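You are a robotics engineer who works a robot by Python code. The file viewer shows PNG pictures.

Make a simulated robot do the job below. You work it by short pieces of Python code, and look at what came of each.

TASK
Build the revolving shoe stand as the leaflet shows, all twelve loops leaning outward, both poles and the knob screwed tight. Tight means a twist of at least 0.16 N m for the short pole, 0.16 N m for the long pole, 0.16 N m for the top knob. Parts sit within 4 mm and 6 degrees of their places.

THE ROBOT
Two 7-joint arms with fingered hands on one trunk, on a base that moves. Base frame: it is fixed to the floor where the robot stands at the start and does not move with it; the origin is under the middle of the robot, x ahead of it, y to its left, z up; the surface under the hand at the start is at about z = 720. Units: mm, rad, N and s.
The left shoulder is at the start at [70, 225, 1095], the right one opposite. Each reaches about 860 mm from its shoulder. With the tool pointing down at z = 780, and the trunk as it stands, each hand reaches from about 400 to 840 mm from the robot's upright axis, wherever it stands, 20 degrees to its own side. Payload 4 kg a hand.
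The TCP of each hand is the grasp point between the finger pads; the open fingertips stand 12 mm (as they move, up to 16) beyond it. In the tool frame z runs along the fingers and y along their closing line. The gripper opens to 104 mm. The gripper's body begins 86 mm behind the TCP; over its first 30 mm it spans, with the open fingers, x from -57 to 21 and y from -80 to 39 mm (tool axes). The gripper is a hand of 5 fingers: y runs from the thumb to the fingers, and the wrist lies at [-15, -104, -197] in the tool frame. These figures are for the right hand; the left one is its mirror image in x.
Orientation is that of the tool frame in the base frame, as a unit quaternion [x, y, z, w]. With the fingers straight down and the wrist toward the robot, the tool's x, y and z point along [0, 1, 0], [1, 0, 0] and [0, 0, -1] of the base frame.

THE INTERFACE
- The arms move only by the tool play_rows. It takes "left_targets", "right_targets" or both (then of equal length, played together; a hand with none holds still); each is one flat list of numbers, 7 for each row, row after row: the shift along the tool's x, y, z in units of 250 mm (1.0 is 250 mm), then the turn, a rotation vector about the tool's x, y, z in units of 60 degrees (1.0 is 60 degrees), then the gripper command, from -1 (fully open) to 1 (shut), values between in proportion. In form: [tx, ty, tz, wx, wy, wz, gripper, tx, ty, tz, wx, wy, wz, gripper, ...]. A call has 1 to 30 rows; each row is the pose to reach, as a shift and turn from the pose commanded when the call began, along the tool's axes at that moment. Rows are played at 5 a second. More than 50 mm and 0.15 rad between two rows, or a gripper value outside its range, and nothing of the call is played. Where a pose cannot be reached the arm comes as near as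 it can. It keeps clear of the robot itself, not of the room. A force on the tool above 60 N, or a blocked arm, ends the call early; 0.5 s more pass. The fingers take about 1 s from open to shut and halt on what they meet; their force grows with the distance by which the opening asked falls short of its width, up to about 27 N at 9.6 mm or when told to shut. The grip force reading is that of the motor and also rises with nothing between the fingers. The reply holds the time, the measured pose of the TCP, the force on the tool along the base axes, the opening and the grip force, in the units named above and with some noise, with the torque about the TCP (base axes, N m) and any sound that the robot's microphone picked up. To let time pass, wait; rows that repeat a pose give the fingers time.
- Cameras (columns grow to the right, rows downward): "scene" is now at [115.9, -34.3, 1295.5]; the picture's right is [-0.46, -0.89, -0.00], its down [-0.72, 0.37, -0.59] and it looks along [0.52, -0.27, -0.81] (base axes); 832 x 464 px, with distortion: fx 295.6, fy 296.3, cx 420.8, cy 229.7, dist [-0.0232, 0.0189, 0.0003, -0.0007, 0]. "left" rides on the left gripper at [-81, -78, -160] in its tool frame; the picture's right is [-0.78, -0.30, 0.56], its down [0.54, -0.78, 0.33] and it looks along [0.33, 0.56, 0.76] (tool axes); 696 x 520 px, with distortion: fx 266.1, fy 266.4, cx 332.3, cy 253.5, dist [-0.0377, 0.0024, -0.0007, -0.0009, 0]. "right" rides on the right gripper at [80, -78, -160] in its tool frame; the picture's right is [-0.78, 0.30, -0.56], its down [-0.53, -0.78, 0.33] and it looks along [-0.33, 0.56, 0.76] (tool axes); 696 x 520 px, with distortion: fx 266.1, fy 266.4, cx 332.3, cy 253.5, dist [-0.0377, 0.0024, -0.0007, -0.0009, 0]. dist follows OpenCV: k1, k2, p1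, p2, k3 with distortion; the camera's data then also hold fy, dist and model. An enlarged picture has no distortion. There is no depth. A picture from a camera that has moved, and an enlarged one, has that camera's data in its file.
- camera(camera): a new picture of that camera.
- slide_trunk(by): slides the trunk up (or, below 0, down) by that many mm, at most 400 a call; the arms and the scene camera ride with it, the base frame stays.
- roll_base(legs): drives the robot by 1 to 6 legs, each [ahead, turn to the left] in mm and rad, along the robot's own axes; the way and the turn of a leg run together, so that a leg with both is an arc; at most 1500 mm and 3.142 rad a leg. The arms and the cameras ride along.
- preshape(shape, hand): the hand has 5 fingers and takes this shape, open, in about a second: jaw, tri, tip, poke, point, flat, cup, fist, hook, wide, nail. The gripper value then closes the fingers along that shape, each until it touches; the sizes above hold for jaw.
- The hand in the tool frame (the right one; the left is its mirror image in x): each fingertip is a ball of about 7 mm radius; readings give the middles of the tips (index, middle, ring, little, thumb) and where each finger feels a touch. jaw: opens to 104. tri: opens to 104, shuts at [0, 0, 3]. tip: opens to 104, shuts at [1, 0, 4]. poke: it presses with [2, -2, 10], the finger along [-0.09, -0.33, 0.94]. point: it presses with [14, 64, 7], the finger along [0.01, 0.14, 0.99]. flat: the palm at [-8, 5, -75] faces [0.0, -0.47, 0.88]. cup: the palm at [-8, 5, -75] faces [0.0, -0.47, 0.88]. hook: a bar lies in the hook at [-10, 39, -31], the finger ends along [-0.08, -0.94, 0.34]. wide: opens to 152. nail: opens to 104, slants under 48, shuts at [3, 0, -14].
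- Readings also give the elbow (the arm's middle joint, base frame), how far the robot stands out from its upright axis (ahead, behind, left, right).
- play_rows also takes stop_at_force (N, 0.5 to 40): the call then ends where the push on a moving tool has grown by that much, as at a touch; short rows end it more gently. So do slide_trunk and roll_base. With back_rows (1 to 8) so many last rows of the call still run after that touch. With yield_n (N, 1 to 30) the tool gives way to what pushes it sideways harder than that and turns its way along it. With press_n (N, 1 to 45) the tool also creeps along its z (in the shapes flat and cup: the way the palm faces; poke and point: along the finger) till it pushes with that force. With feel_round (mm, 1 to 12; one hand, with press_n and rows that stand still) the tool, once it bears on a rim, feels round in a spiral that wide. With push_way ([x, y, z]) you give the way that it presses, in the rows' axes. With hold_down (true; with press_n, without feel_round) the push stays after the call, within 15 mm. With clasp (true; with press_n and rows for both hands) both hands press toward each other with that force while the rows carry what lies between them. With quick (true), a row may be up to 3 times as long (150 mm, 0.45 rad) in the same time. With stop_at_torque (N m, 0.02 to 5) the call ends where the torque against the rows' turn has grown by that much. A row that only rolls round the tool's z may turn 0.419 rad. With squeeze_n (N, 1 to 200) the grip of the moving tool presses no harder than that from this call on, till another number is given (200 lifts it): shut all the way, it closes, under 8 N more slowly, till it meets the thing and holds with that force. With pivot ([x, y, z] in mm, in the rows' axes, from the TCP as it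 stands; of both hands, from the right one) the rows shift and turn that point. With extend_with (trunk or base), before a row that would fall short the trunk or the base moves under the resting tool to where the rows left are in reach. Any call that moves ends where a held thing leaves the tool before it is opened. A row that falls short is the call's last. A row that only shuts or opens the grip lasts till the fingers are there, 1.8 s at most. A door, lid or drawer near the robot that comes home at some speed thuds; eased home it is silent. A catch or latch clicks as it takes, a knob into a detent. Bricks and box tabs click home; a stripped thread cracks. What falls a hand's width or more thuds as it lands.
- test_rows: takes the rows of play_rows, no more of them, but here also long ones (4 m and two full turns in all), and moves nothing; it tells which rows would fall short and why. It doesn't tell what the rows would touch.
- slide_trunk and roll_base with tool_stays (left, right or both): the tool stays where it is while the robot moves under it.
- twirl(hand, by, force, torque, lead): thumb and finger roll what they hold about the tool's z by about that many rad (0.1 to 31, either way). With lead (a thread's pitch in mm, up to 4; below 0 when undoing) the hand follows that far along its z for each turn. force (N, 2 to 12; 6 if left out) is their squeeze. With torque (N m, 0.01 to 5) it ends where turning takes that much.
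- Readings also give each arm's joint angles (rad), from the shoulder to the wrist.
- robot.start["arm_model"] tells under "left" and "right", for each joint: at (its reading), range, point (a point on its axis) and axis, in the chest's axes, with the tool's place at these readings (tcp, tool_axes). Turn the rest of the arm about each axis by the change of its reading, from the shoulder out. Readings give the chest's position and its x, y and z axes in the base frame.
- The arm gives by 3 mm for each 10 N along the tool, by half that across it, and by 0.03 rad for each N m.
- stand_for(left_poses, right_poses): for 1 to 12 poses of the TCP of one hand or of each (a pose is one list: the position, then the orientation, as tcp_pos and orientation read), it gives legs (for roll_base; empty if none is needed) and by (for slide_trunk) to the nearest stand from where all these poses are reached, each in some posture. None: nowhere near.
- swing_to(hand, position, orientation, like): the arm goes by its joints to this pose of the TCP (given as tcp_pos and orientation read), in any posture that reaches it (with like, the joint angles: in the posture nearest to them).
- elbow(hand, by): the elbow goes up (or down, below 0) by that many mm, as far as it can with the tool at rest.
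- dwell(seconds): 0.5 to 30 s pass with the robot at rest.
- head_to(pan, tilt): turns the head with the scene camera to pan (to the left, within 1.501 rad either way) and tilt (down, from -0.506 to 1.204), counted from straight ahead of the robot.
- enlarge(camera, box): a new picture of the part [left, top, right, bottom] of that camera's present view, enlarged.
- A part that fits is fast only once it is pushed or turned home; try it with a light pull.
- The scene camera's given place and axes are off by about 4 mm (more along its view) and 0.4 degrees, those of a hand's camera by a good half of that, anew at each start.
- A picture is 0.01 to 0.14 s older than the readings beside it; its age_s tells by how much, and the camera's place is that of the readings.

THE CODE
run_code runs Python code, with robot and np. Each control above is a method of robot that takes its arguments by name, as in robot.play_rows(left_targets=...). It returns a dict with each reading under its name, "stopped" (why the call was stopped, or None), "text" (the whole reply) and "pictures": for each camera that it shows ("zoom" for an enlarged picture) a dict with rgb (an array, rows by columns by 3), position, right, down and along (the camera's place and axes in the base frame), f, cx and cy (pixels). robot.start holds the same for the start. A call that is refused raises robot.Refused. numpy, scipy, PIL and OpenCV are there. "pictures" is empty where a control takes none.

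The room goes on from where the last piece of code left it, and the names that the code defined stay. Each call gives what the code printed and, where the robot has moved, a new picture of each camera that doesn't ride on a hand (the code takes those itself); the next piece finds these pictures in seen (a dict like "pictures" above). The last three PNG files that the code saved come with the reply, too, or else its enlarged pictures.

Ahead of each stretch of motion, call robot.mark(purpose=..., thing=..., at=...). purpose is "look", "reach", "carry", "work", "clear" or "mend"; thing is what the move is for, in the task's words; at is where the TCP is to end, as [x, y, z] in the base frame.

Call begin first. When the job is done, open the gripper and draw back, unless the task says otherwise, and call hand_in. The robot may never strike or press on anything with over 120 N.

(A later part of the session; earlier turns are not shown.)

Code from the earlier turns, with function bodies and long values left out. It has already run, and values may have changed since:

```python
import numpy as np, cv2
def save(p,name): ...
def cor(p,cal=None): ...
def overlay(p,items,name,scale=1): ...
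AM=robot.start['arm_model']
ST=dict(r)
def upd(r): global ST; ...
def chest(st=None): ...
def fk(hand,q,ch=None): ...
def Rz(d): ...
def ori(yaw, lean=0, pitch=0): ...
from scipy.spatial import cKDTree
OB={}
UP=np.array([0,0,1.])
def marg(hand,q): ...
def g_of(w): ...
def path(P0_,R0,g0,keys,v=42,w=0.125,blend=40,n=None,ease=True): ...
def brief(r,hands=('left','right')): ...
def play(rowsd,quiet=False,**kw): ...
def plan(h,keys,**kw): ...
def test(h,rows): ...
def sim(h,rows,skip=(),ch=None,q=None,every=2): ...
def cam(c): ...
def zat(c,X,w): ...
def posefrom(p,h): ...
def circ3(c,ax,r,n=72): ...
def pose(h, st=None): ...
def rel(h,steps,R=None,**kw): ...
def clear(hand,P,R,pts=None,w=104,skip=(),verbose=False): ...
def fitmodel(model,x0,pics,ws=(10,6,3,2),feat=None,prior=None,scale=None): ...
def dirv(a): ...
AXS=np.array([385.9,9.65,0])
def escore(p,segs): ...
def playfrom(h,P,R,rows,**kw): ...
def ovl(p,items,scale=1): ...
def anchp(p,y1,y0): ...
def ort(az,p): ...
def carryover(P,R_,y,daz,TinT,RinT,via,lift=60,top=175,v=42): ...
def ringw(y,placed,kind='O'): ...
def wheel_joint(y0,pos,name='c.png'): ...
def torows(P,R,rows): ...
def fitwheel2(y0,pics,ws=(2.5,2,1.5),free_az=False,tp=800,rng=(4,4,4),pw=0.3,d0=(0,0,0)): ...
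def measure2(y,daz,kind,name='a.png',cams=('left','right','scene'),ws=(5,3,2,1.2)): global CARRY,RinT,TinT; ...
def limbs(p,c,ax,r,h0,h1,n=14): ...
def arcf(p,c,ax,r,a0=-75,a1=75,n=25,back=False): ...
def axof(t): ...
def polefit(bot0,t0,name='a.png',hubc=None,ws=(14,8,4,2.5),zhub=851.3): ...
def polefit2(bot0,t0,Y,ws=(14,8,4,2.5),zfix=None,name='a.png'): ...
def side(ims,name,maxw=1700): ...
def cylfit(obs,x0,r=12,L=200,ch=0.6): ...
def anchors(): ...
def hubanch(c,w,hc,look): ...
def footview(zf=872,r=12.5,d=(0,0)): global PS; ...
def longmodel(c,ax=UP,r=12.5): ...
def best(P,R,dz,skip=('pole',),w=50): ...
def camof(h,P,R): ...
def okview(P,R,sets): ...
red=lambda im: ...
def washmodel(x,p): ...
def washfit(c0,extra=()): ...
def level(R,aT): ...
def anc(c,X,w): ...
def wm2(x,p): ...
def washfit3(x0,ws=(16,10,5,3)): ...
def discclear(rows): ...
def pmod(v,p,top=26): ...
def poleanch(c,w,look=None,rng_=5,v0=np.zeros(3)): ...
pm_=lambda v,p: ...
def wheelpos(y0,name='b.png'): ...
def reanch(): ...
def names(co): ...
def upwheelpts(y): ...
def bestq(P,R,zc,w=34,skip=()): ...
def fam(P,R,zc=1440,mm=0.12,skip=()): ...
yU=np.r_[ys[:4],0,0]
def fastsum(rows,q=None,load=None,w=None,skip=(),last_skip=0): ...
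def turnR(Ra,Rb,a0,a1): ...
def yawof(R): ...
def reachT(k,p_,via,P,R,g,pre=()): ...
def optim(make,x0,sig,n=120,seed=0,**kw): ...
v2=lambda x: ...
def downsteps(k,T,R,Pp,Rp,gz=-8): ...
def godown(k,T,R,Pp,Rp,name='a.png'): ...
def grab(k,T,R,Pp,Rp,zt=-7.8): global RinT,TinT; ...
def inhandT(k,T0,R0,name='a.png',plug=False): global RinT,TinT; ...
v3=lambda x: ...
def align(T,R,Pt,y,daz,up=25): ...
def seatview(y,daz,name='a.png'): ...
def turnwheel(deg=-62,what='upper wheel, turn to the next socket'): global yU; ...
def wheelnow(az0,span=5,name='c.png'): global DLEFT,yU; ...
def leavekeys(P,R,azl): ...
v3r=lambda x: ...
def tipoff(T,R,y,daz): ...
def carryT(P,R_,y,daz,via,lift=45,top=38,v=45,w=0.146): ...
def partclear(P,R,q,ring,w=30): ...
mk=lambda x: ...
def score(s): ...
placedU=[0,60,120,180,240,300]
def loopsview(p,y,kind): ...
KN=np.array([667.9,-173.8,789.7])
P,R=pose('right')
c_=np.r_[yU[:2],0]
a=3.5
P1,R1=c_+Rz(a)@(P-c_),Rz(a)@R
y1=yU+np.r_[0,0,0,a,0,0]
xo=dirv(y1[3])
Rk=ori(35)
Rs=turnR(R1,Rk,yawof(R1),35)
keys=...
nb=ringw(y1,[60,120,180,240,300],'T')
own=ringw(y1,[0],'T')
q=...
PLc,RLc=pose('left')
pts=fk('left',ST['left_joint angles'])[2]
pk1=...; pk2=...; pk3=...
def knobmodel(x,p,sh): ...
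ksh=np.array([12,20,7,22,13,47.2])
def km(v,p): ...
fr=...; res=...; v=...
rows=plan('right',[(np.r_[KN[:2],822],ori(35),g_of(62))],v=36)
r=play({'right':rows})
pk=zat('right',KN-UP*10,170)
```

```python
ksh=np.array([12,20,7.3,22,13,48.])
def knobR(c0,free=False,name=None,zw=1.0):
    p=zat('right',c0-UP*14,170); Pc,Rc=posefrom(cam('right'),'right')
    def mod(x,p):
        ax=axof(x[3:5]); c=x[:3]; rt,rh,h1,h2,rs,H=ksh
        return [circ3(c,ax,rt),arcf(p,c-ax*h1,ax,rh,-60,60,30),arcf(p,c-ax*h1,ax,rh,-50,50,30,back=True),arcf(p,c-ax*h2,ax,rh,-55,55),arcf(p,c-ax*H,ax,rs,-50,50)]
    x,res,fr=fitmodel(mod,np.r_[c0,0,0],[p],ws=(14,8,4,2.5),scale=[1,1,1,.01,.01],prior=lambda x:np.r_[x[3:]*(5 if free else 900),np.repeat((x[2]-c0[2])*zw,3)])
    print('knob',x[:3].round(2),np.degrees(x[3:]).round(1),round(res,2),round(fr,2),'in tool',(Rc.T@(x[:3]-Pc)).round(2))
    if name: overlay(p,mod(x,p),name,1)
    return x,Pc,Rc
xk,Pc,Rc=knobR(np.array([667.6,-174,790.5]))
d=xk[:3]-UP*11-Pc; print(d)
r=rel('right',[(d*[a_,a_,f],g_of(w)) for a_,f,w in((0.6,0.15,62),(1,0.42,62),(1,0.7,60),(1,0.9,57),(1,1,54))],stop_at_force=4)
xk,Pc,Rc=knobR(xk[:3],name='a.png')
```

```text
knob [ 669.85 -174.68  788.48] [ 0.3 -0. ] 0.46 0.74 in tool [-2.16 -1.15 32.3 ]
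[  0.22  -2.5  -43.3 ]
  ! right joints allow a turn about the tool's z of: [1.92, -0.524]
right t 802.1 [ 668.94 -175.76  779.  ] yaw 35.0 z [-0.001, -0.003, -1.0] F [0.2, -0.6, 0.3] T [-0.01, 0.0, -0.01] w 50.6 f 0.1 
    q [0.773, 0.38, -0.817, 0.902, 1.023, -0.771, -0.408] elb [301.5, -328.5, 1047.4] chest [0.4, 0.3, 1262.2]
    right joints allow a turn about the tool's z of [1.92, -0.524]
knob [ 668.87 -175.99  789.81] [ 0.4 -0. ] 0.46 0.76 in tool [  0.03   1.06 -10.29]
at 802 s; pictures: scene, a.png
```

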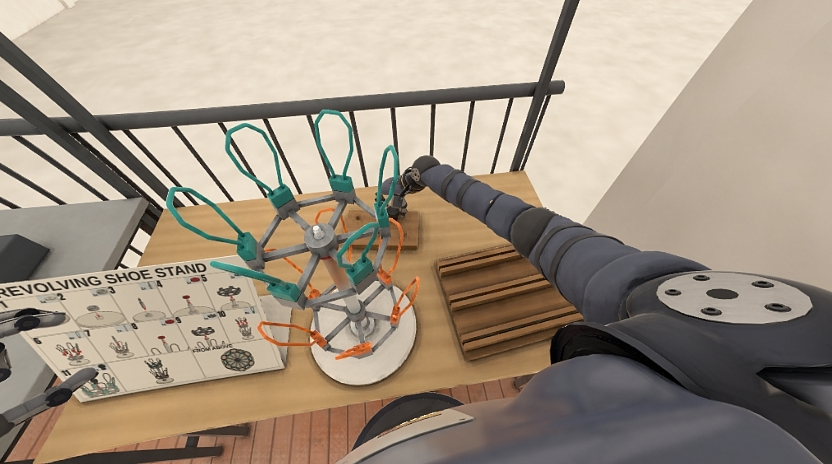

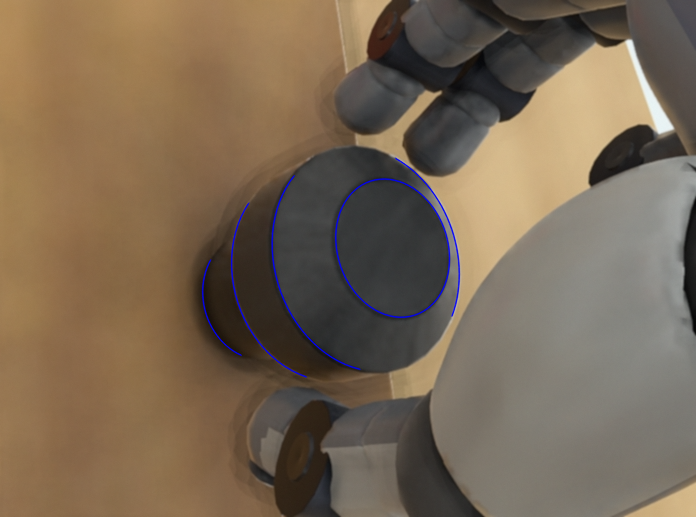

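```python
r=rel('right',[((0,0,0),g_of(46)),((0,0,0),1)],squeeze_n=14); print(ST['right_fingertips'])
robot.mark(purpose='carry',thing='top knob',at=[386,10,1171])
if 28<ST['right_width']<42: r=rel('right',[(UP*h,1) for h in(4,11,21,33,42)])
Pc,Rc=posefrom(cam('right'),'right'); xk,Pc,Rc=knobR(Pc+Rc@np.array([0,1,-10.3]),free=True,name='a.png',zw=0.3)
KinT=Rc.T@(xk[:3]-Pc); KaT=Rc.T@axof(xk[3:]); print(KaT)
P,R=pose('right'); cp,cR=chest()
Rt=level(ori(165),KaT); Pt=np.r_[AXS[:2]+[1,0],1148+48]-Rt@KinT
Rs=turnR(R,Rt,35,165)
keys=[(np.array([655,-170,1000.]),Rs(0.1),1,80),(np.array([560,-110,1320.]),Rs(0.45),1,80),(np.r_[Pt[:2]+[8,-6],1325],Rs(0.8),1,60),(Pt+UP*30,Rs(0.97),1,20),(Pt,Rt,1)]
rows=path(P,R,1,keys,v=42,w=0.135); q=sim('right',rows,every=2); t_=test('right',rows)
kp=np.vstack([np.array([dirv(a)*r_ for a in range(0,360,30)])-UP*h for r_,h in((20,8),(20,22),(13,48))]); tr=cKDTree(np.vstack([OB['ringU'],OB['ring']]))
print([round(tr.query(kp+p_+r_@KinT)[0].min()-3) for p_,r_,g_ in rows])
for yw in list(range(165,231,20))+[None]+list(range(165,-91,-20)):
    if yw is None: q=fastsum(rows)['q']; continue
    q,o=partclear(np.r_[AXS[:2],1164],ori(yw),q,OB['ringU'],w=50); print(yw,o,round(marg('right',q),2),round(np.linalg.norm(fk('right',q)[0]-np.r_[AXS[:2],1164]),1))
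```

```text
! right joints allow a turn about the tool's z of: [1.92, -0.524]
right t 803.8 [ 669.02 -175.58  779.2 ] yaw 35.0 z [-0.001, -0.003, -1.0] F [-0.4, 0.1, -0.4] T [0.03, 0.03, -0.02] w 33.6 f 10.1 
    q [0.773, 0.38, -0.817, 0.904, 1.023, -0.771, -0.408] elb [301.5, -328.5, 1047.4] chest [0.4, 0.3, 1262.2]
    right_mean force [-0.12, -0.09, 0.28]
    right_touch [[6.7, 16.8, 4.3], [-6.2, 15.9, 4.4], None, None, [0.5, -22.1, 2.5]]
    right joints allow a turn about the tool's z of [1.92, -0.524]
[[8.9, 23.8, 3.9], [-9.2, 20.5, 3.7], [-24.7, -6.7, -54.8], [-36.0, -7.7, -62.0], [0.4, -28.4, 3.2]]
  ! right joints allow a turn about the tool's z of: [2.094, -0.698]
right t 805.3 [ 668.46 -176.02  819.76] yaw 35.0 z [-0.0, -0.003, -1.0] F [0.7, -0.4, -0.3] T [-0.01, 0.02, 0.0] w 32.7 f 9.6 
    q [0.787, 0.438, -0.808, 1.051, 0.986, -0.866, -0.305] elb [300.8, -349.2, 1058.2] chest [0.4, 0.1, 1262.2]
    right_touch [[6.4, 17.9, 4.2], [-7.3, 16.2, 2.5], None, None, [-0.6, -21.4, 3.4]]
    right joints allow a turn about the tool's z of [2.094, -0.698]
knob [ 667.87 -175.28  830.1 ] [-1.1  1.4] 0.48 0.76 in tool [  0.48   0.64 -10.6 ]
[ 0.03 -0.   -1.  ]
0 [ 667. -176.  833.] e0 [ 0.8   0.45 -0.81  1.09  1.   -0.9  -0.3 ] [ 301. -353. 1060.] [(31, 'knob', 'finger'), (70, 'ring', 'cam')]
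2 [ 662. -173.  900.] e0 [ 0.86  0.52 -0.79  1.23  1.06 -1.05 -0.31] [ 307. -371. 1081.] [(89, 'ring', 'cam'), (98, 'knob', 'finger')]
4 [ 654. -169.  980.] e0 [ 0.96  0.55 -0.76  1.32  1.16 -1.22 -0.35] [ 319. -383. 1110.] [(106, 'ringU', 'cam'), (118, 'wheelU', 'cam')]
6 [ 638. -159. 1058.] e0 [ 1.08  0.56 -0.74  1.37  1.29 -1.4  -0.42] [ 335. -385. 1142.] [(96, 'ringU', 'cam'), (144, 'wheelU', 'cam')]
8 [ 615. -145. 1134.] e0 [ 1.22  0.53 -0.71  1.37  1.42 -1.57 -0.5 ] [ 353. -377. 1177.] [(109, 'ringU', 'cam'), (161, 'wheelU', 'finger')]
10 [ 593. -131. 1210.] e0 [ 1.38  0.47 -0.69  1.3   1.54 -1.74 -0.57] [ 372. -358. 1220.] [(102, 'ringU', 'finger'), (155, 'wheelU', 'finger')]
12 [ 568. -115. 1281.] e0 [ 1.54  0.38 -0.68  1.18  1.65 -1.9  -0.65] [ 385. -332. 1267.] [(87, 'ringU', 'finger'), (179, 'wheelU', 'finger')]
14 [ 528.  -88. 1317.] e0 [ 1.62  0.32 -0.7   1.17  1.8  -1.98 -0.7 ] [ 390. -313. 1294.] [(74, 'ringU', 'finger'), (189, 'wheelU', 'finger')]
16 [ 476.  -52. 1323.] e0 [ 1.65  0.29 -0.78  1.27  1.99 -1.98 -0.73] [ 392. -301. 1301.] [(66, 'ringU', 'finger'), (182, 'wheelU', 'finger')]
18 [ 423.  -16. 1323.] e0 [ 1.66  0.21 -0.82  1.35  2.12 -1.98 -0.77] [ 397. -276. 1305.] [(91, 'ringU', 'thumb'), (162, 'pole', 'finger')]
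20 [ 394.    5. 1287.] e0 [ 1.61  0.17 -0.89  1.43  2.19 -1.98 -0.91] [ 401. -259. 1288.] [(86, 'ringU', 'fore'), (122, 'pole', 'finger')]
22 [ 388.    9. 1219.] e0 [ 1.53  0.17 -1.01  1.49  2.18 -1.98 -1.15] [ 402. -258. 1258.] [(54, 'ringU', 'fore'), (55, 'pole', 'finger')]
24 [ 388.   10. 1185.] e0 [ 1.48  0.17 -1.06  1.52  2.15 -1.98 -1.25] [ 401. -258. 1241.] [(22, 'pole', 'finger'), (37, 'ringU', 'fore')]
every row is in reach
right fingertips at the last pose, as now bent (base frame): [[364.0, 7.0, 1182.0], [370.0, 24.0, 1182.0], [400.0, 35.0, 1250.0], [404.0, 46.0, 1256.0], [414.0, 3.0, 1183.0]]
[225, 219, 206, 192, 179, 169, 163, 161, 156, 137, 111, 94, 82, 68, 52, 40, 40, 50, 72, 87, 93, 86, 73, 67, 64]
165 {'wrist': 49, 'body': 53, 'thumb': 41, 'finger': 40, 'cam': 67, 'fore': 30, 'elbz': 1225} 0.07 0.0
185 {'wrist': 43, 'body': 55, 'thumb': 42, 'finger': 40, 'cam': 57, 'fore': 39, 'elbz': 1277} 0.03 0.0
205 {'wrist': 44, 'body': 53, 'thumb': 42, 'finger': 41, 'cam': 59, 'fore': 64, 'elbz': 1343} 0.03 0.0
225 {'wrist': 48, 'body': 52, 'thumb': 42, 'finger': 39, 'cam': 67, 'fore': 85, 'elbz': 1390} 0.03 0.0
165 {'wrist': 49, 'body': 53, 'thumb': 41, 'finger': 40, 'cam': 67, 'fore': 30, 'elbz': 1225} 0.07 0.0
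145 {'wrist': 44, 'body': 55, 'thumb': 41, 'finger': 41, 'cam': 58, 'fore': 43, 'elbz': 1221} 0.26 0.0
125 {'wrist': 43, 'body': 55, 'thumb': 41, 'finger': 41, 'cam': 56, 'fore': 51, 'elbz': 1222} 0.44 0.0
105 {'wrist': 49, 'body': 52, 'thumb': 40, 'finger': 41, 'cam': 66, 'fore': 56, 'elbz': 1228} 0.56 0.0
85 {'wrist': 42, 'body': 55, 'thumb': 39, 'finger': 43, 'cam': 58, 'fore': 60, 'elbz': 1241} 0.43 0.0
65 {'wrist': 41, 'body': 53, 'thumb': 39, 'finger': 42, 'cam': 56, 'fore': 63, 'elbz': 1259} 0.32 0.0
45 {'wrist': 47, 'body': 51, 'thumb': 39, 'finger': 42, 'cam': 65, 'fore': 66, 'elbz': 1279} 0.24 0.0
25 {'wrist': 41, 'body': 54, 'thumb': 39, 'finger': 43, 'cam': 58, 'fore': 66, 'elbz': 1299} 0.23 0.0
5 {'wrist': 40, 'body': 53, 'thumb': 39, 'finger': 42, 'cam': 56, 'fore': 62, 'elbz': 1315} 0.13 0.0
-15 {'wrist': 46, 'body': 50, 'thumb': 39, 'finger': 41, 'cam': 65, 'fore': 70, 'elbz': 1349} 0.03 0.0
-35 {'wrist': 42, 'body': 53, 'thumb': 40, 'finger': 42, 'cam': 59, 'fore': 77, 'elbz': 1390} 0.03 0.0
-55 {'wrist': 41, 'body': 53, 'thumb': 40, 'finger': 42, 'cam': 57, 'fore': 77, 'elbz': 1413} 0.03 0.0
-75 {'wrist': 47, 'body': 51, 'thumb': 41, 'finger': 40, 'cam': 66, 'fore': 85, 'elbz': 1429} 0.03 0.0
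at 805 s; pictures: scene, a.png
```

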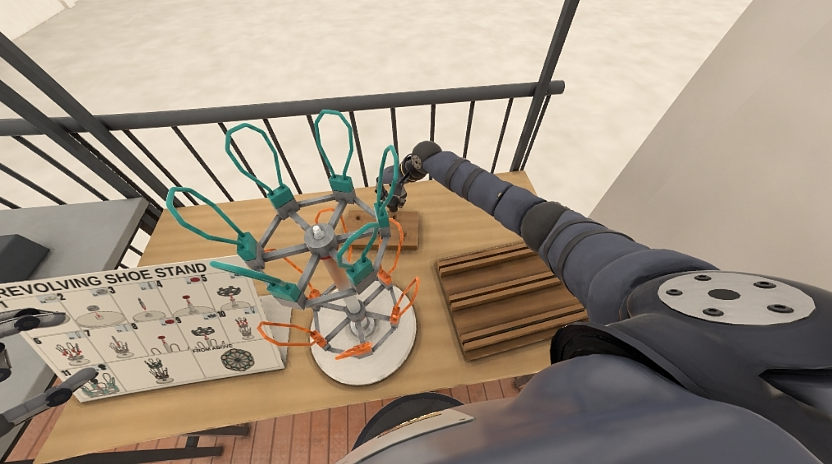

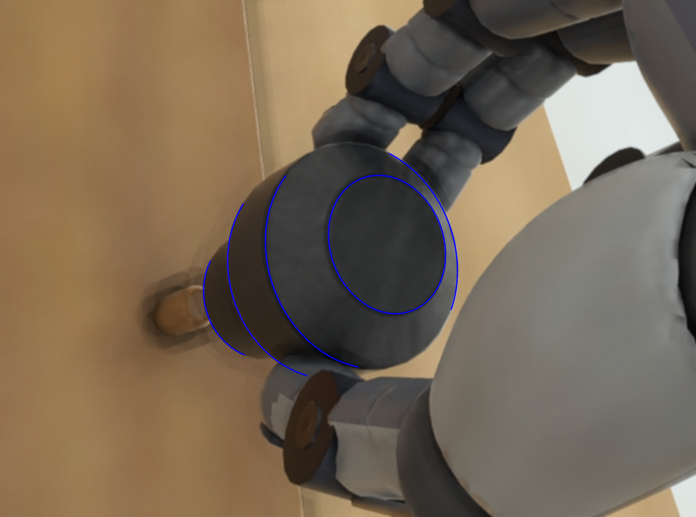

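```python
import inspect
print(len(rows))
for r_ in rows: print(r_[0].round(), round(yawof(r_[1]),1), r_[1][:,2].round(2), r_[2])
```

```text
25
[ 667. -176.  833.] 35.9 [-0. -0. -1.] 1.0
[ 665. -175.  860.] 37.9 [-0. -0. -1.] 1.0
[ 662. -173.  900.] 40.8 [-0. -0. -1.] 1.0
[ 659. -172.  940.] 43.8 [-0. -0. -1.] 1.0
[ 654. -169.  980.] 47.3 [-0. -0. -1.] 1.0
[ 647. -165. 1019.] 51.5 [-0. -0. -1.] 1.0
[ 638. -159. 1058.] 56.3 [-0. -0. -1.] 1.0
[ 626. -152. 1096.] 61.6 [-0.01 -0.   -1.  ] 1.0
[ 615. -145. 1134.] 67.1 [-0.01 -0.   -1.  ] 1.0
[ 604. -138. 1172.] 72.5 [-0.01 -0.   -1.  ] 1.0
[ 593. -131. 1210.] 77.9 [-0.01 -0.   -1.  ] 1.0
[ 581. -123. 1248.] 83.3 [-0.01 -0.   -1.  ] 1.0
[ 568. -115. 1281.] 89.0 [-0.01 -0.   -1.  ] 1.0
[ 550. -103. 1304.] 95.3 [-0.01 -0.   -1.  ] 1.0
[ 528.  -88. 1317.] 102.0 [-0.01 -0.01 -1.  ] 1.0
[ 503.  -71. 1322.] 109.3 [-0.01 -0.01 -1.  ] 1.0
[ 476.  -52. 1323.] 116.7 [-0.01 -0.01 -1.  ] 1.0
[ 449.  -33. 1323.] 124.1 [-0.01 -0.02 -1.  ] 1.0
[ 423.  -16. 1323.] 131.6 [-0.01 -0.02 -1.  ] 1.0
[ 405.   -3. 1311.] 139.0 [-0.01 -0.02 -1.  ] 1.0
[ 394.    5. 1287.] 146.4 [-0.01 -0.02 -1.  ] 1.0
[ 390.    8. 1251.] 153.9 [-0.01 -0.03 -1.  ] 1.0
[ 388.    9. 1219.] 160.2 [-0.01 -0.03 -1.  ] 1.0
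[ 388.   10. 1197.] 163.5 [-0.   -0.03 -1.  ] 1.0
[ 388.   10. 1185.] 165.0 [-0.   -0.03 -1.  ] 1.0
at 805 s; pictures: none, as the robot has not moved
```

```python
P,R=pose('right'); a0=yawof(R); print(P,a0)
YE=148
Rend=level(ori(YE),KaT); print(Rend@KaT)
tf=turnR(R,Rend,a0,YE)
axp=np.array([386.3,10.2])
def tcp_for(top,Rr): return np.array(top)-Rr@KinT
Pend=tcp_for(np.r_[axp,1148+48],Rend); print(Pend)
keys=[((655,-170,1000),tf(0.1),1,60),((560,-110,1320),tf(0.45),1,70),((Pend[0],Pend[1],1325),tf(0.85),1,55),(Pend,Rend,1)]
rows=path(P,R,1,keys)
print(len(rows))
test('right',rows)
q=np.array(ST['right_joint angles'])
ring=OB['ringU']; tr=cKDTree(ring)
for i,(p_,r_,g_) in enumerate(rows):
    q,o=partclear(p_,r_,q,ring,33)
    kc=tr.query((kp+0)@np.eye(3)*[1,1,1]+p_+r_@KinT)[0].min()
    print(i,p_.round(),round(yawof(r_)),round(float(marg('right',q)),2),o,round(kc))
```

```text
[ 668.46 -176.02  819.76] 34.96948173336551
[-0. -0.  1.]
[ 386.97    9.97 1185.4 ]
25
every row is in reach
right fingertips at the last pose, as now bent (base frame): [[364.0, 14.0, 1182.0], [374.0, 29.0, 1182.0], [406.0, 31.0, 1250.0], [413.0, 40.0, 1256.0], [410.0, -4.0, 1183.0]]
0 [ 667. -176.  833.] 36 0.54 {'wrist': 212, 'body': 255, 'thumb': 274, 'finger': 310, 'cam': 144, 'fore': 186, 'elbz': 1060} 365
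1 [ 665. -175.  860.] 38 0.57 {'wrist': 204, 'body': 239, 'thumb': 257, 'finger': 290, 'cam': 129, 'fore': 185, 'elbz': 1068} 342
2 [ 662. -173.  901.] 40 0.61 {'wrist': 198, 'body': 219, 'thumb': 234, 'finger': 263, 'cam': 113, 'fore': 184, 'elbz': 1081} 310
3 [ 659. -172.  941.] 43 0.63 {'wrist': 196, 'body': 205, 'thumb': 216, 'finger': 240, 'cam': 108, 'fore': 186, 'elbz': 1095} 279
4 [ 655. -170.  982.] 46 0.65 {'wrist': 185, 'body': 196, 'thumb': 203, 'finger': 220, 'cam': 103, 'fore': 180, 'elbz': 1110} 251
5 [ 647. -165. 1021.] 49 0.66 {'wrist': 177, 'body': 187, 'thumb': 194, 'finger': 203, 'cam': 93, 'fore': 174, 'elbz': 1125} 223
6 [ 637. -159. 1060.] 54 0.62 {'wrist': 167, 'body': 169, 'thumb': 180, 'finger': 187, 'cam': 91, 'fore': 171, 'elbz': 1141} 196
7 [ 626. -152. 1098.] 58 0.53 {'wrist': 154, 'body': 151, 'thumb': 162, 'finger': 161, 'cam': 92, 'fore': 170, 'elbz': 1157} 174
8 [ 614. -144. 1137.] 63 0.45 {'wrist': 149, 'body': 131, 'thumb': 148, 'finger': 137, 'cam': 103, 'fore': 170, 'elbz': 1176} 158
9 [ 603. -137. 1175.] 68 0.37 {'wrist': 152, 'body': 117, 'thumb': 138, 'finger': 119, 'cam': 123, 'fore': 170, 'elbz': 1196} 138
10 [ 592. -130. 1214.] 73 0.29 {'wrist': 162, 'body': 114, 'thumb': 129, 'finger': 103, 'cam': 150, 'fore': 170, 'elbz': 1218} 112
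11 [ 580. -123. 1252.] 77 0.21 {'wrist': 178, 'body': 124, 'thumb': 115, 'finger': 90, 'cam': 181, 'fore': 170, 'elbz': 1243} 96
12 [ 567. -114. 1285.] 82 0.14 {'wrist': 195, 'body': 139, 'thumb': 108, 'finger': 82, 'cam': 209, 'fore': 167, 'elbz': 1265} 86
13 [ 549. -102. 1308.] 88 0.09 {'wrist': 203, 'body': 148, 'thumb': 101, 'finger': 76, 'cam': 225, 'fore': 161, 'elbz': 1279} 71
14 [ 527.  -87. 1320.] 94 0.05 {'wrist': 202, 'body': 151, 'thumb': 90, 'finger': 70, 'cam': 230, 'fore': 152, 'elbz': 1285} 56
15 [ 501.  -69. 1322.] 101 0.03 {'wrist': 193, 'body': 149, 'thumb': 75, 'finger': 66, 'cam': 226, 'fore': 142, 'elbz': 1283} 43
16 [ 474.  -51. 1322.] 108 0.03 {'wrist': 185, 'body': 151, 'thumb': 68, 'finger': 70, 'cam': 222, 'fore': 133, 'elbz': 1284} 43
17 [ 448.  -32. 1323.] 115 0.03 {'wrist': 181, 'body': 157, 'thumb': 71, 'finger': 87, 'cam': 220, 'fore': 120, 'elbz': 1285} 54
18 [ 421.  -14. 1324.] 122 0.03 {'wrist': 182, 'body': 160, 'thumb': 85, 'finger': 109, 'cam': 219, 'fore': 107, 'elbz': 1286} 78
19 [ 400.    1. 1316.] 129 0.03 {'wrist': 177, 'body': 159, 'thumb': 95, 'finger': 113, 'cam': 210, 'fore': 91, 'elbz': 1280} 97
20 [ 389.    9. 1293.] 134 0.03 {'wrist': 157, 'body': 137, 'thumb': 92, 'finger': 96, 'cam': 187, 'fore': 73, 'elbz': 1263} 104
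21 [ 387.   10. 1255.] 140 0.03 {'wrist': 122, 'body': 103, 'thumb': 80, 'finger': 78, 'cam': 150, 'fore': 56, 'elbz': 1237} 93
22 [ 387.   10. 1220.] 144 0.03 {'wrist': 90, 'body': 77, 'thumb': 60, 'finger': 60, 'cam': 116, 'fore': 41, 'elbz': 1215} 77
23 [ 387.   10. 1197.] 147 0.03 {'wrist': 71, 'body': 62, 'thumb': 50, 'finger': 55, 'cam': 94, 'fore': 31, 'elbz': 1201} 70
24 [ 387.   10. 1185.] 148 0.03 {'wrist': 61, 'body': 57, 'thumb': 47, 'finger': 51, 'cam': 84, 'fore': 26, 'elbz': 1194} 67
at 805 s; pictures: scene
```

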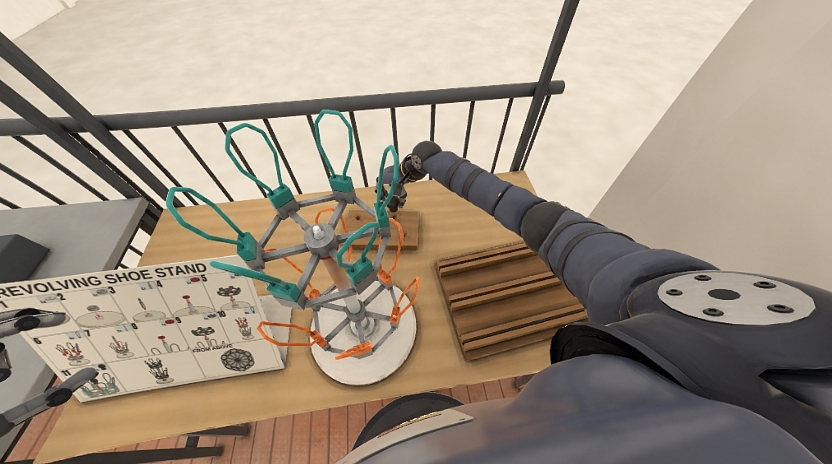

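```python
print([ (k,v) for k,v in ST.items() if 'trunk' in k or 'chest' in k])
print(AM['right']['range'])
print(q)
for zc in (1262,1320,1380):
  for yw in (150,130,110):
    Rr=level(ori(yw),KaT)
    b=bestq(np.r_[axp,1164.],Rr,zc)
    print(zc,yw,[(x[0],x[1],x[3][2]) for x in b[:3]], b[0][2] if b else None)
```

```text
[('trunk travel left (down, up)', [-756.0, 184.0]), ('chest position', [0.4, 0.1, 1262.2]), ('chest axes', [[0.9999, 0.0121, -0.0001], [-0.0121, 0.9999, 0.0], [0.0001, 0.0, 1.0]])]
[[-1.15192, 2.96706], [-0.09, 2.56563], [-2.56563, 2.56563], [0.03491, 2.51327], [-2.86234, 2.86234], [-2.00713, 2.00713], [-3.00197, 3.00197]]
[ 1.32  0.16 -0.85  1.61  1.98 -1.98 -0.93]
1262 150 [(0.44, None, np.float64(1352.0)), (0.44, None, np.float64(1315.0)), (0.44, None, np.float64(1315.0))] [ 1.86  0.35 -1.64  1.62 -0.67  1.47  1.78]
1262 130 [(0.55, None, np.float64(1354.0)), (0.55, None, np.float64(1315.0)), (0.55, None, np.float64(1315.0))] [ 1.88  0.46 -1.66  1.75 -0.72  1.26  2.09]
1262 110 [(0.62, None, np.float64(1397.0)), (0.62, None, np.float64(1315.0)), (0.61, None, np.float64(1274.0))] [ 2.07  0.53 -1.85  1.89 -0.7   0.96  2.34]
1320 150 [(0.45, None, np.float64(1342.0)), (0.45, None, np.float64(1342.0)), (0.44, None, np.float64(1380.0))] [ 1.64  0.36 -1.53  1.66  2.26 -1.48 -1.3 ]
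1320 130 [(0.56, None, np.float64(1342.0)), (0.56, None, np.float64(1342.0)), (0.55, None, np.float64(1383.0))] [ 1.64  0.47 -1.53  1.79  2.19 -1.28 -0.99]
1320 110 [(0.58, None, np.float64(1428.0)), (0.58, None, np.float64(1386.0)), (0.58, None, np.float64(1342.0))] [ 1.97  0.52 -1.91  1.93 -0.8   0.86  2.33]
1380 150 [(0.45, None, np.float64(1370.0)), (0.45, None, np.float64(1370.0)), (0.44, None, np.float64(1409.0))] [ 1.54  0.36 -1.59  1.67  2.17 -1.41 -1.35]
1380 130 [(0.56, None, np.float64(1370.0)), (0.56, None, np.float64(1370.0)), (0.55, None, np.float64(1411.0))] [ 1.54  0.47 -1.59  1.8   2.09 -1.21 -1.03]
1380 110 [(0.58, None, np.float64(1456.0)), (0.58, None, np.float64(1456.0)), (0.58, None, np.float64(1414.0))] [ 1.85  0.51 -1.96  1.94  2.22 -0.76 -0.82]
at 805 s; pictures: none, as the robot has not moved
```

```python
robot.mark(purpose='carry',thing='top knob',at=[387,10,1171])
r=play({'right':rows[:21]})
q=np.array(ST['right_joint angles'])
for i,(p_,r_,g_) in enumerate(rows[21:]+[(Pend-UP*21,Rend,1)]):
    q,o=partclear(p_,r_,q,ring,33); print(p_.round(),round(yawof(r_)),round(float(marg('right',q)),2),o)
save(cam('right'),'r.png'); save(cam('left'),'l.png')
```

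```text
! right joints allow a turn about the tool's z of: [4.189, -0.873]
right t 810.1 [ 389.63    8.01 1293.38] yaw 134.2 z [-0.019, -0.022, -1.0] F [-0.1, 0.2, -1.1] T [0.01, 0.01, -0.03] w 30.9 f 8.9 
    q [1.653, 0.241, -0.937, 1.501, 2.194, -1.833, -0.752] elb [397.7, -283.5, 1298.2] chest [0.2, 0.2, 1261.8]
    right_touch [[7.0, 18.1, 4.1], [-8.0, 15.8, 3.5], None, None, [-1.6, -20.8, 2.9]]
    right joints allow a turn about the tool's z of [4.189, -0.873]
[ 387.   10. 1255.] 140 0.18 {'wrist': 122, 'body': 103, 'thumb': 80, 'finger': 78, 'cam': 150, 'fore': 86, 'elbz': 1275}
[ 387.   10. 1220.] 144 0.17 {'wrist': 90, 'body': 77, 'thumb': 60, 'finger': 60, 'cam': 116, 'fore': 66, 'elbz': 1252}
[ 387.   10. 1197.] 147 0.17 {'wrist': 71, 'body': 62, 'thumb': 50, 'finger': 55, 'cam': 94, 'fore': 53, 'elbz': 1238}
[ 387.   10. 1185.] 148 0.17 {'wrist': 61, 'body': 57, 'thumb': 47, 'finger': 51, 'cam': 84, 'fore': 47, 'elbz': 1231}
[ 387.   10. 1164.] 148 0.19 {'wrist': 45, 'body': 51, 'thumb': 42, 'finger': 44, 'cam': 64, 'fore': 38, 'elbz': 1218}
at 810 s; pictures: scene, r.png, l.png
```

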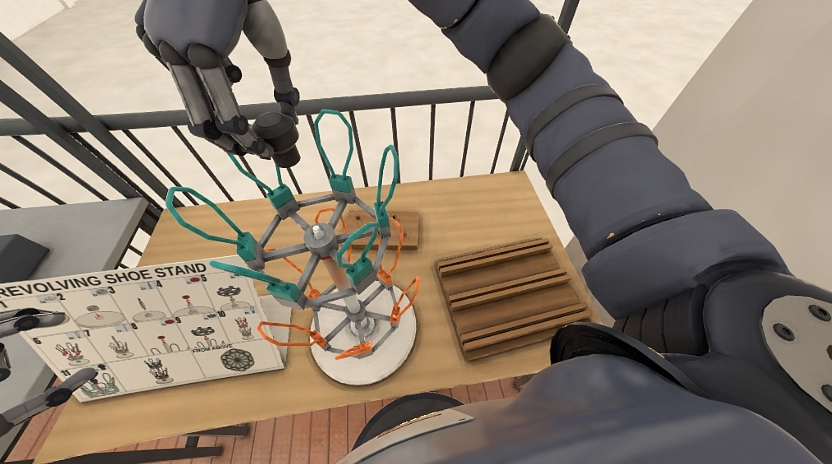

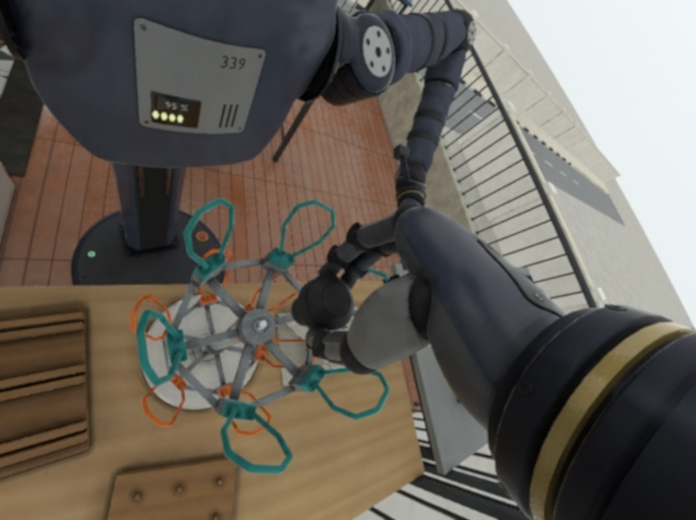

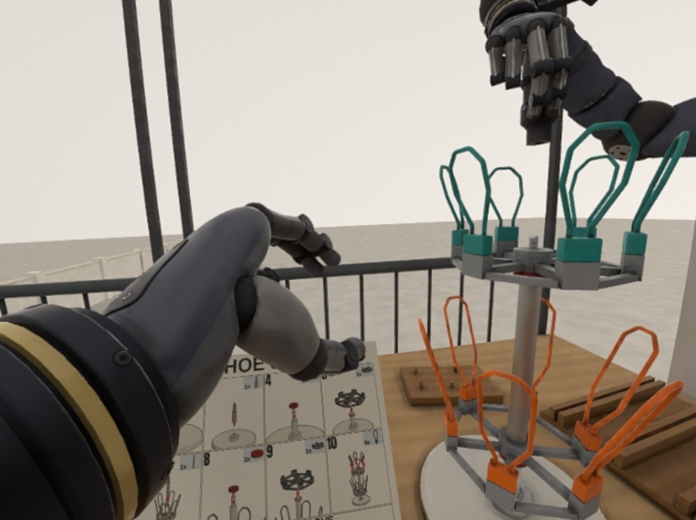

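```python
P,R=pose('right'); c0=P+R@KinT
x,Pc,Rc=knobR(c0,free=True,name='kr.png')
ps=zat('scene',c0-UP*24,90); pl=zat('left',c0-UP*24,90)
side([ovl(ps,knobmodel(x,ps,ksh)),ovl(pl,knobmodel(x,pl,ksh))],'k2.png')
side([ps['rgb'],pl['rgb']],'k3.png')
print(ST['right_fingertips'])
```

```text
knob [ 388.95    7.36 1304.41] [ 1.4 -0.2] 0.43 0.76 in tool [  0.08  -0.15 -10.8 ]
[[8.5, 21.9, 4.0], [-8.8, 19.7, 4.0], [-24.5, -3.7, -65.8], [-36.7, -6.0, -70.6], [-0.3, -27.4, 3.0]]
at 810 s; pictures: kr.png, k2.png, k3.png
```

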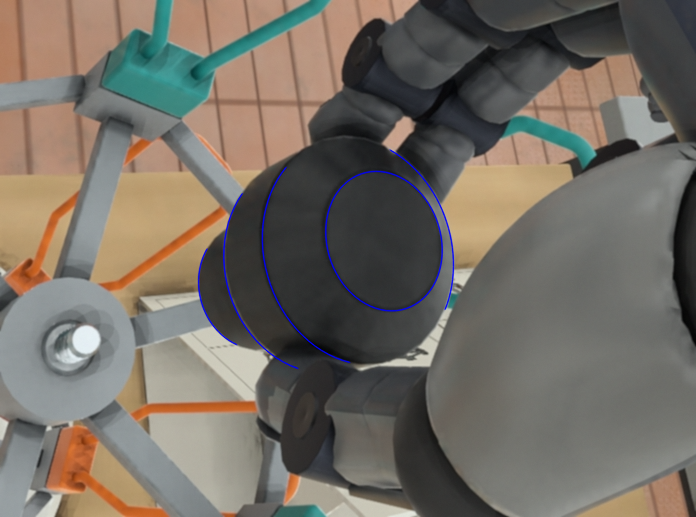

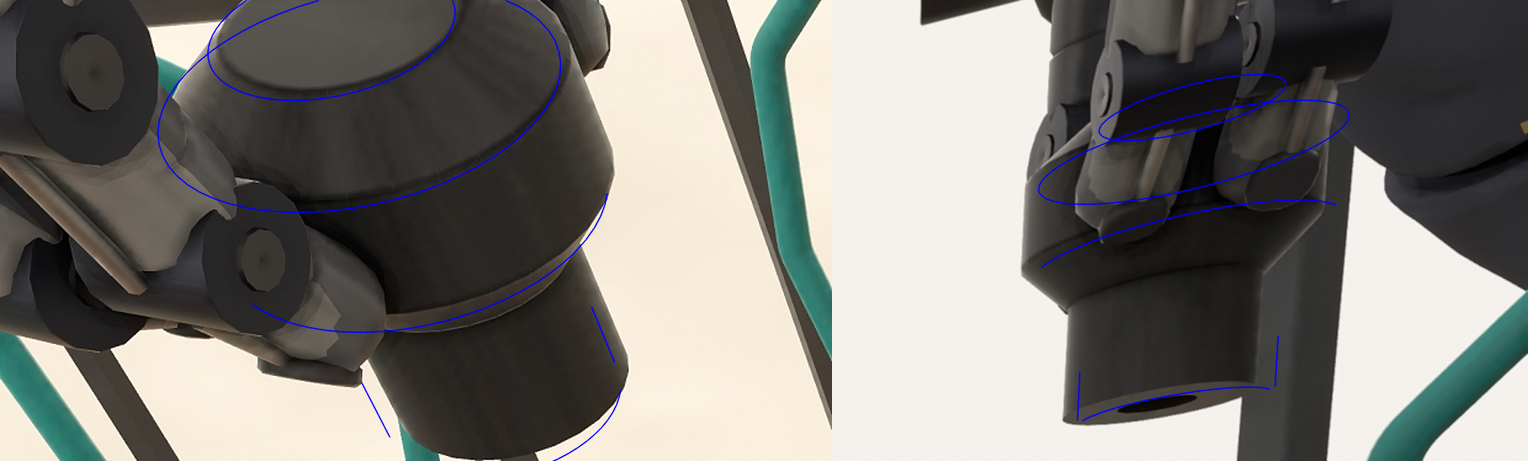

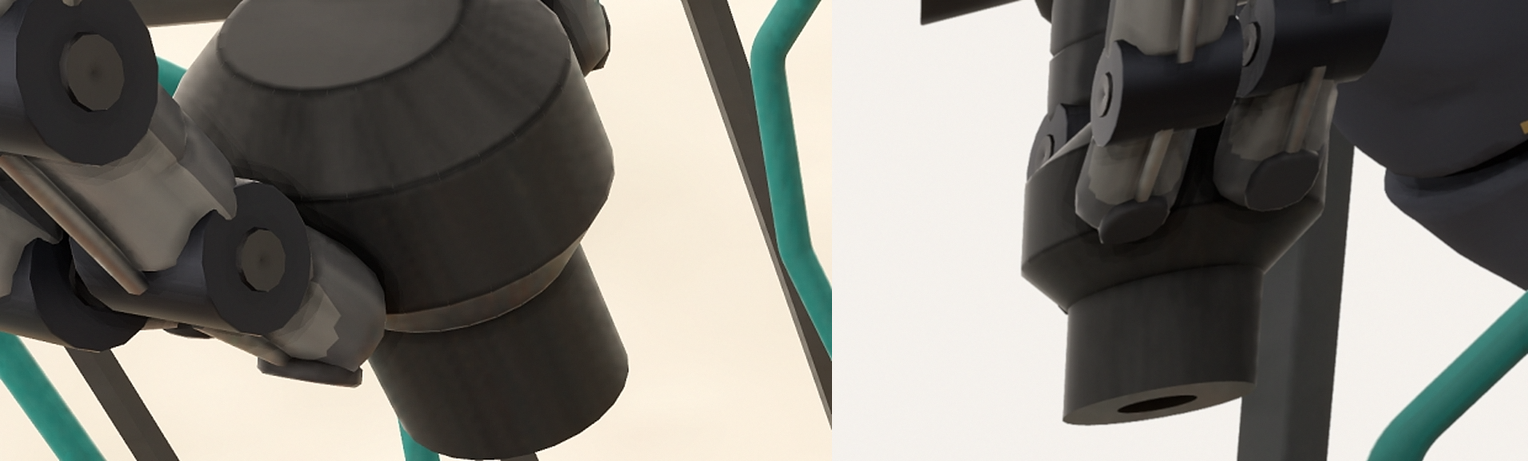

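```python
def knobfit3(c0,tilt0=(0,0),w=(110,100,170),name='k2.png',use=('scene','left','right'),pics=None):
    rt,rh,h1,h2,rs,H=ksh
    if pics is None:
        pics={c:zat(c,c0-UP*24,ww) for c,ww in zip(('scene','left','right'),w) if c in use}
    names=list(pics)
    def mod(x,p):
        i=names.index(p['src'] if 'src' in p else p['cam']); c=x[2+3*i:5+3*i]; ax=axof(x[:2]); n=names[i]
        if n=='right':
            return [circ3(c,ax,rt),arcf(p,c-ax*h1,ax,rh,-60,60,30),arcf(p,c-ax*h1,ax,rh,-50,50,30,back=True),arcf(p,c-ax*h2,ax,rh,-55,55),arcf(p,c-ax*H,ax,rs,-50,50)]
        if n=='scene':
            return [circ3(c,ax,rt),arcf(p,c-ax*h1,ax,rh,-80,80,30),arcf(p,c-ax*h2,ax,rh,-80,80),arcf(p,c-ax*H,ax,rs,-80,80)]+limbs(p,c,ax,rs,-H+1,-H+12,8)+limbs(p,c,ax,rh,-h2+1,-h1-1,8)
        return [arcf(p,c-ax*h2,ax,rh,-80,80),arcf(p,c-ax*H,ax,rs,-80,80),arcf(p,c-ax*H,ax,rs,-80,80,back=True)]+limbs(p,c,ax,rs,-H+1,-H+13,10)+limbs(p,c,ax,rh,-h2+1,-h1-1,8)
    x0=np.r_[tilt0,np.tile(c0,len(names))].astype(float)
    for i,n in enumerate(names):
        p=pics[n]; view=cor(p)['position']-c0; view/=np.linalg.norm(view); e1=np.cross(UP,view); e1/=np.linalg.norm(e1); e2=np.cross(view,e1)
        def sc(a,b):
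            y=x0.copy(); y[2+3*i:5+3*i]=c0+a*e1+b*e2; return escore(p,mod(y,p))
        _,a,b=max((sc(a,b),a,b) for a in np.arange(-5,5.1,.35) for b in np.arange(-5,5.1,.35))
        x0[2+3*i:5+3*i]=c0+a*e1+b*e2
    views=[(cor(pics[n])['position']-c0)/np.linalg.norm(cor(pics[n])['position']-c0) for n in names]
    x,res,fr=fitmodel(mod,x0,list(pics.values()),ws=(8,5,3,2),scale=[.01,.01]+[1]*(3*len(names)),prior=lambda x:np.r_[x[:2]*3,[(x[2+3*i:5+3*i]-c0)@views[i]*1.0 for i in range(len(names))]])
    print('tilt',np.degrees(x[:2]).round(2),'res',round(res,2),round(fr,2))
    for i,n in enumerate(names): print(n,'top',x[2+3*i:5+3*i].round(2),'bottom',(x[2+3*i:5+3*i]-axof(x[:2])*H).round(2))
    side([ovl(pics[n],mod(x,pics[n])) for n in names],name)
    return x,pics
x3,pics=knobfit3(x[:3],x[3:5]*0.5)
```

```text
tilt [1.09 0.21] res 0.36 0.8
scene top [ 393.69    6.58 1302.7 ] bottom [ 392.77    6.41 1254.71]
left top [ 392.67    5.29 1306.68] bottom [ 391.75    5.11 1258.69]
right top [ 388.84    7.85 1303.95] bottom [ 387.93    7.68 1255.96]
at 810 s; pictures: k2.png
```

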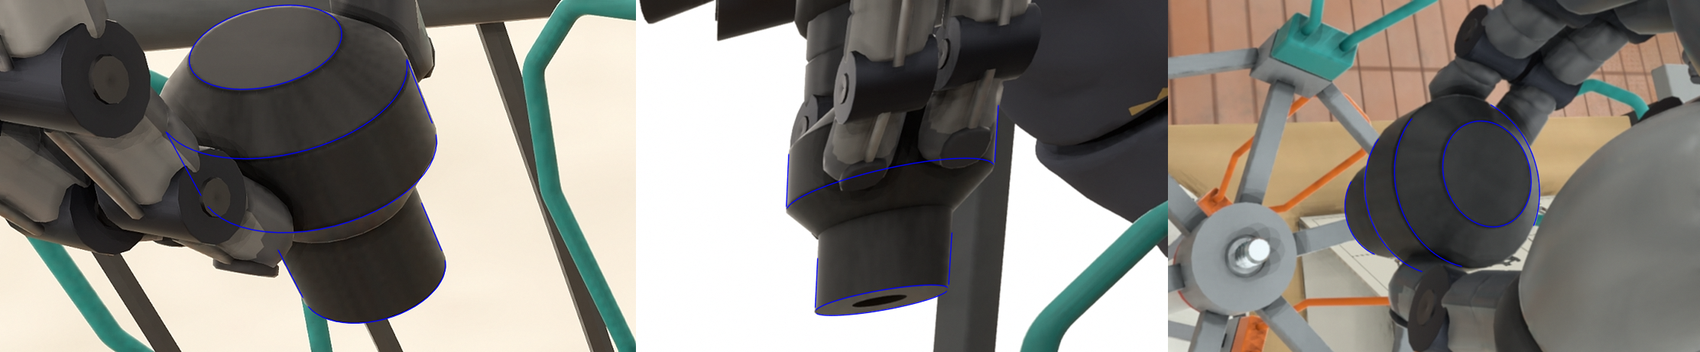

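```python
P,R=pose('right')
KaT=R.T@axof(x3[:2]); KinT=R.T@(x3[8:11]-Pc); print(KaT,KinT)
Rend=level(ori(YE),KaT); Pend=tcp_for(np.r_[axp,1149+48],Rend); print(Pend)
rows=path(P,R,1,[(Pend,Rend,1)],v=38)
r=play({'right':rows})
P,R=pose('right'); c0=P+R@KinT
save(cam('right'),'r.png')
ps=zat('scene',np.r_[axp,1155],80); pl=zat('left',np.r_[axp,1155],70); pr=zat('right',np.r_[axp,1155],170)
side([ps['rgb'],pl['rgb']],'k3.png'); save(pr,'kr.png')
```

```text
[ 0.01 -0.01 -1.  ] [ -0.2    0.27 -10.36]
[ 386.47    9.7  1186.65]
  ! right joints allow a turn about the tool's z of: [4.363, -1.92]
right t 811.5 [ 386.34    9.17 1185.56] yaw 148.2 z [0.003, -0.018, -1.0] F [0.7, 0.0, -0.9] T [0.04, 0.03, 0.03] w 32.0 f 10.2 
    q [1.484, 0.271, -1.073, 1.621, 2.122, -1.791, -1.038] elb [392.8, -292.3, 1243.6] chest [0.4, 0.5, 1261.9]
    right_touch [[7.1, 17.1, 3.3], [-7.7, 15.8, 3.9], None, None, [-0.6, -20.6, 3.1]]
    right joints allow a turn about the tool's z of [4.363, -1.92]
at 812 s; pictures: scene, r.png, k3.png, kr.png
```

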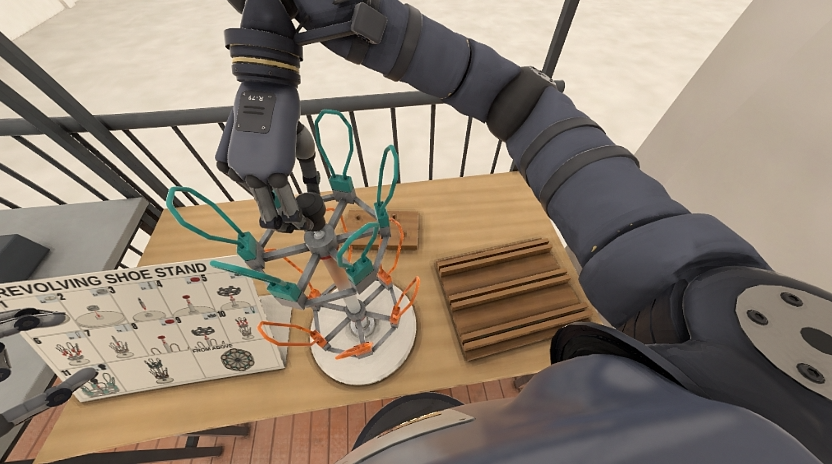

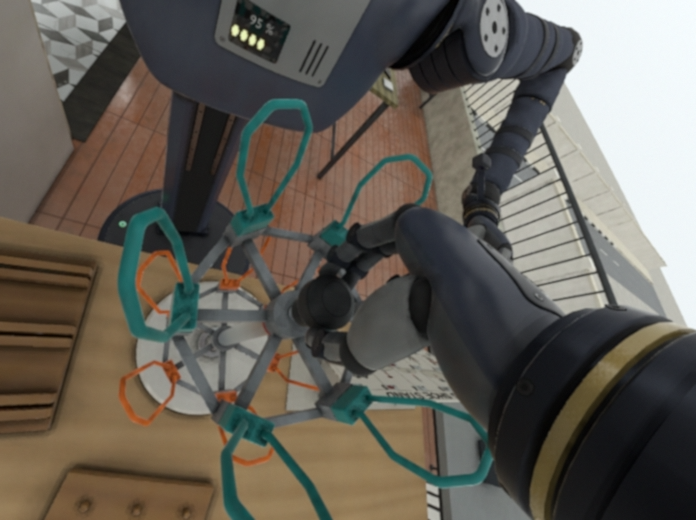

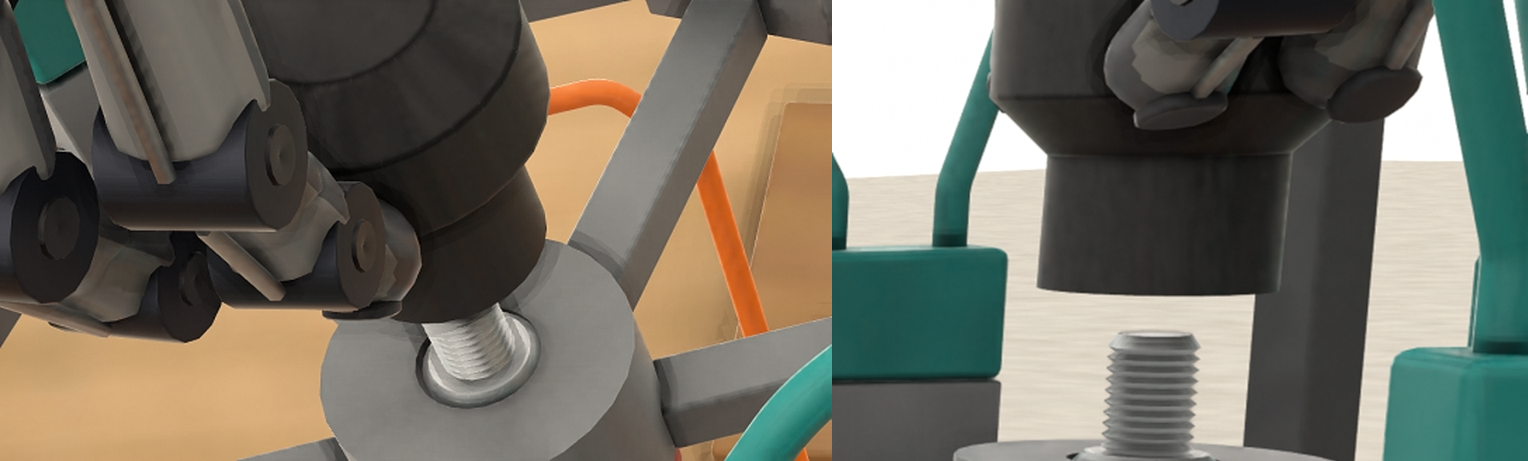

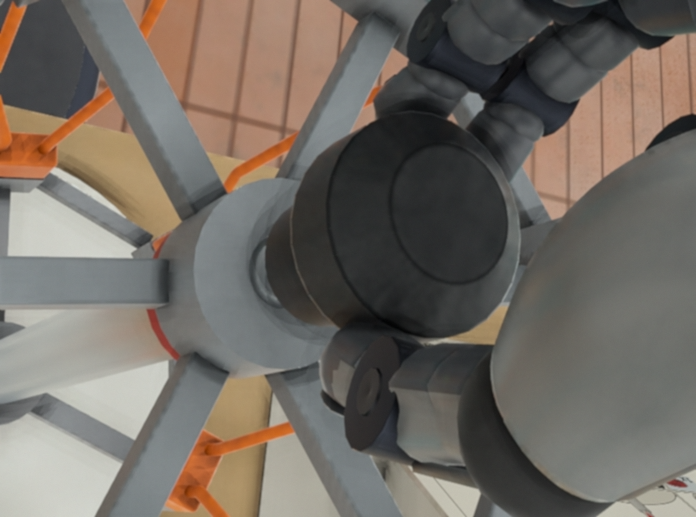

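```python
hc=np.array([386.3,10.2,1126.3])
def measknob(c0,name='k2.png',ws=(95,85,170)):
    pics={}
    look=(c0+hc)/2
    for c,w in zip(('scene','left','right'),ws):
        p=zat(c,look,w)
        view=cor(p)['position']-hc; view/=np.linalg.norm(view); e1=np.cross(UP,view); e1/=np.linalg.norm(e1); e2=np.cross(view,e1)
        if c=='left': hm=lambda v,p:[arcf(p,hc+v,UP,21,-85,85,40)]+limbs(p,hc+v,UP,21,-8,-1,6)+[arcf(p,hc+v,UP,21,-88,-50,12,back=True),arcf(p,hc+v,UP,21,50,88,12,back=True)]
        else: hm=lambda v,p:[arcf(p,hc+v,UP,21,-115,115,60),arcf(p,hc+v,UP,8.7,-90,90,30)]
        best=max((escore(p,hm(a*e1+b_*e2,p)),a,b_) for a in np.arange(-4.5,4.6,.3) for b_ in np.arange(-4.5,4.6,.3))
        v,res,fr=fitmodel(hm,best[1]*e1+best[2]*e2,[p],ws=(4,3,2),prior=lambda v:[v@view*30])
        print(c,'hub off',v.round(2),round(res,2),round(fr,2))
        o=anchp(p,np.r_[hc+v,0,0,0],np.r_[hc,0,0,0]); o['hm']=hm; pics[c]=o
    x,_=knobfit3(c0,pics=pics,name=name)
    return x,pics
xk,pics=measknob(c0)
side([ovl(p,p['hm'](np.zeros(3),p)) for p in pics.values()],'h.png')
```

```text
scene hub off [0.17 0.25 0.16] 0.69 0.77
left hub off [1.43 0.59 1.55] 0.24 0.99
right hub off [-1.31 -0.36 -0.04] 0.66 0.66
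tilt [-0.22 -0.17] res 0.44 0.85
scene top [ 390.23    8.02 1193.89] bottom [ 390.41    8.17 1145.89]
left top [ 390.41    3.13 1196.85] bottom [ 390.59    3.27 1148.85]
right top [ 387.58    7.91 1197.12] bottom [ 387.77    8.05 1149.12]
at 812 s; pictures: k2.png, h.png
```

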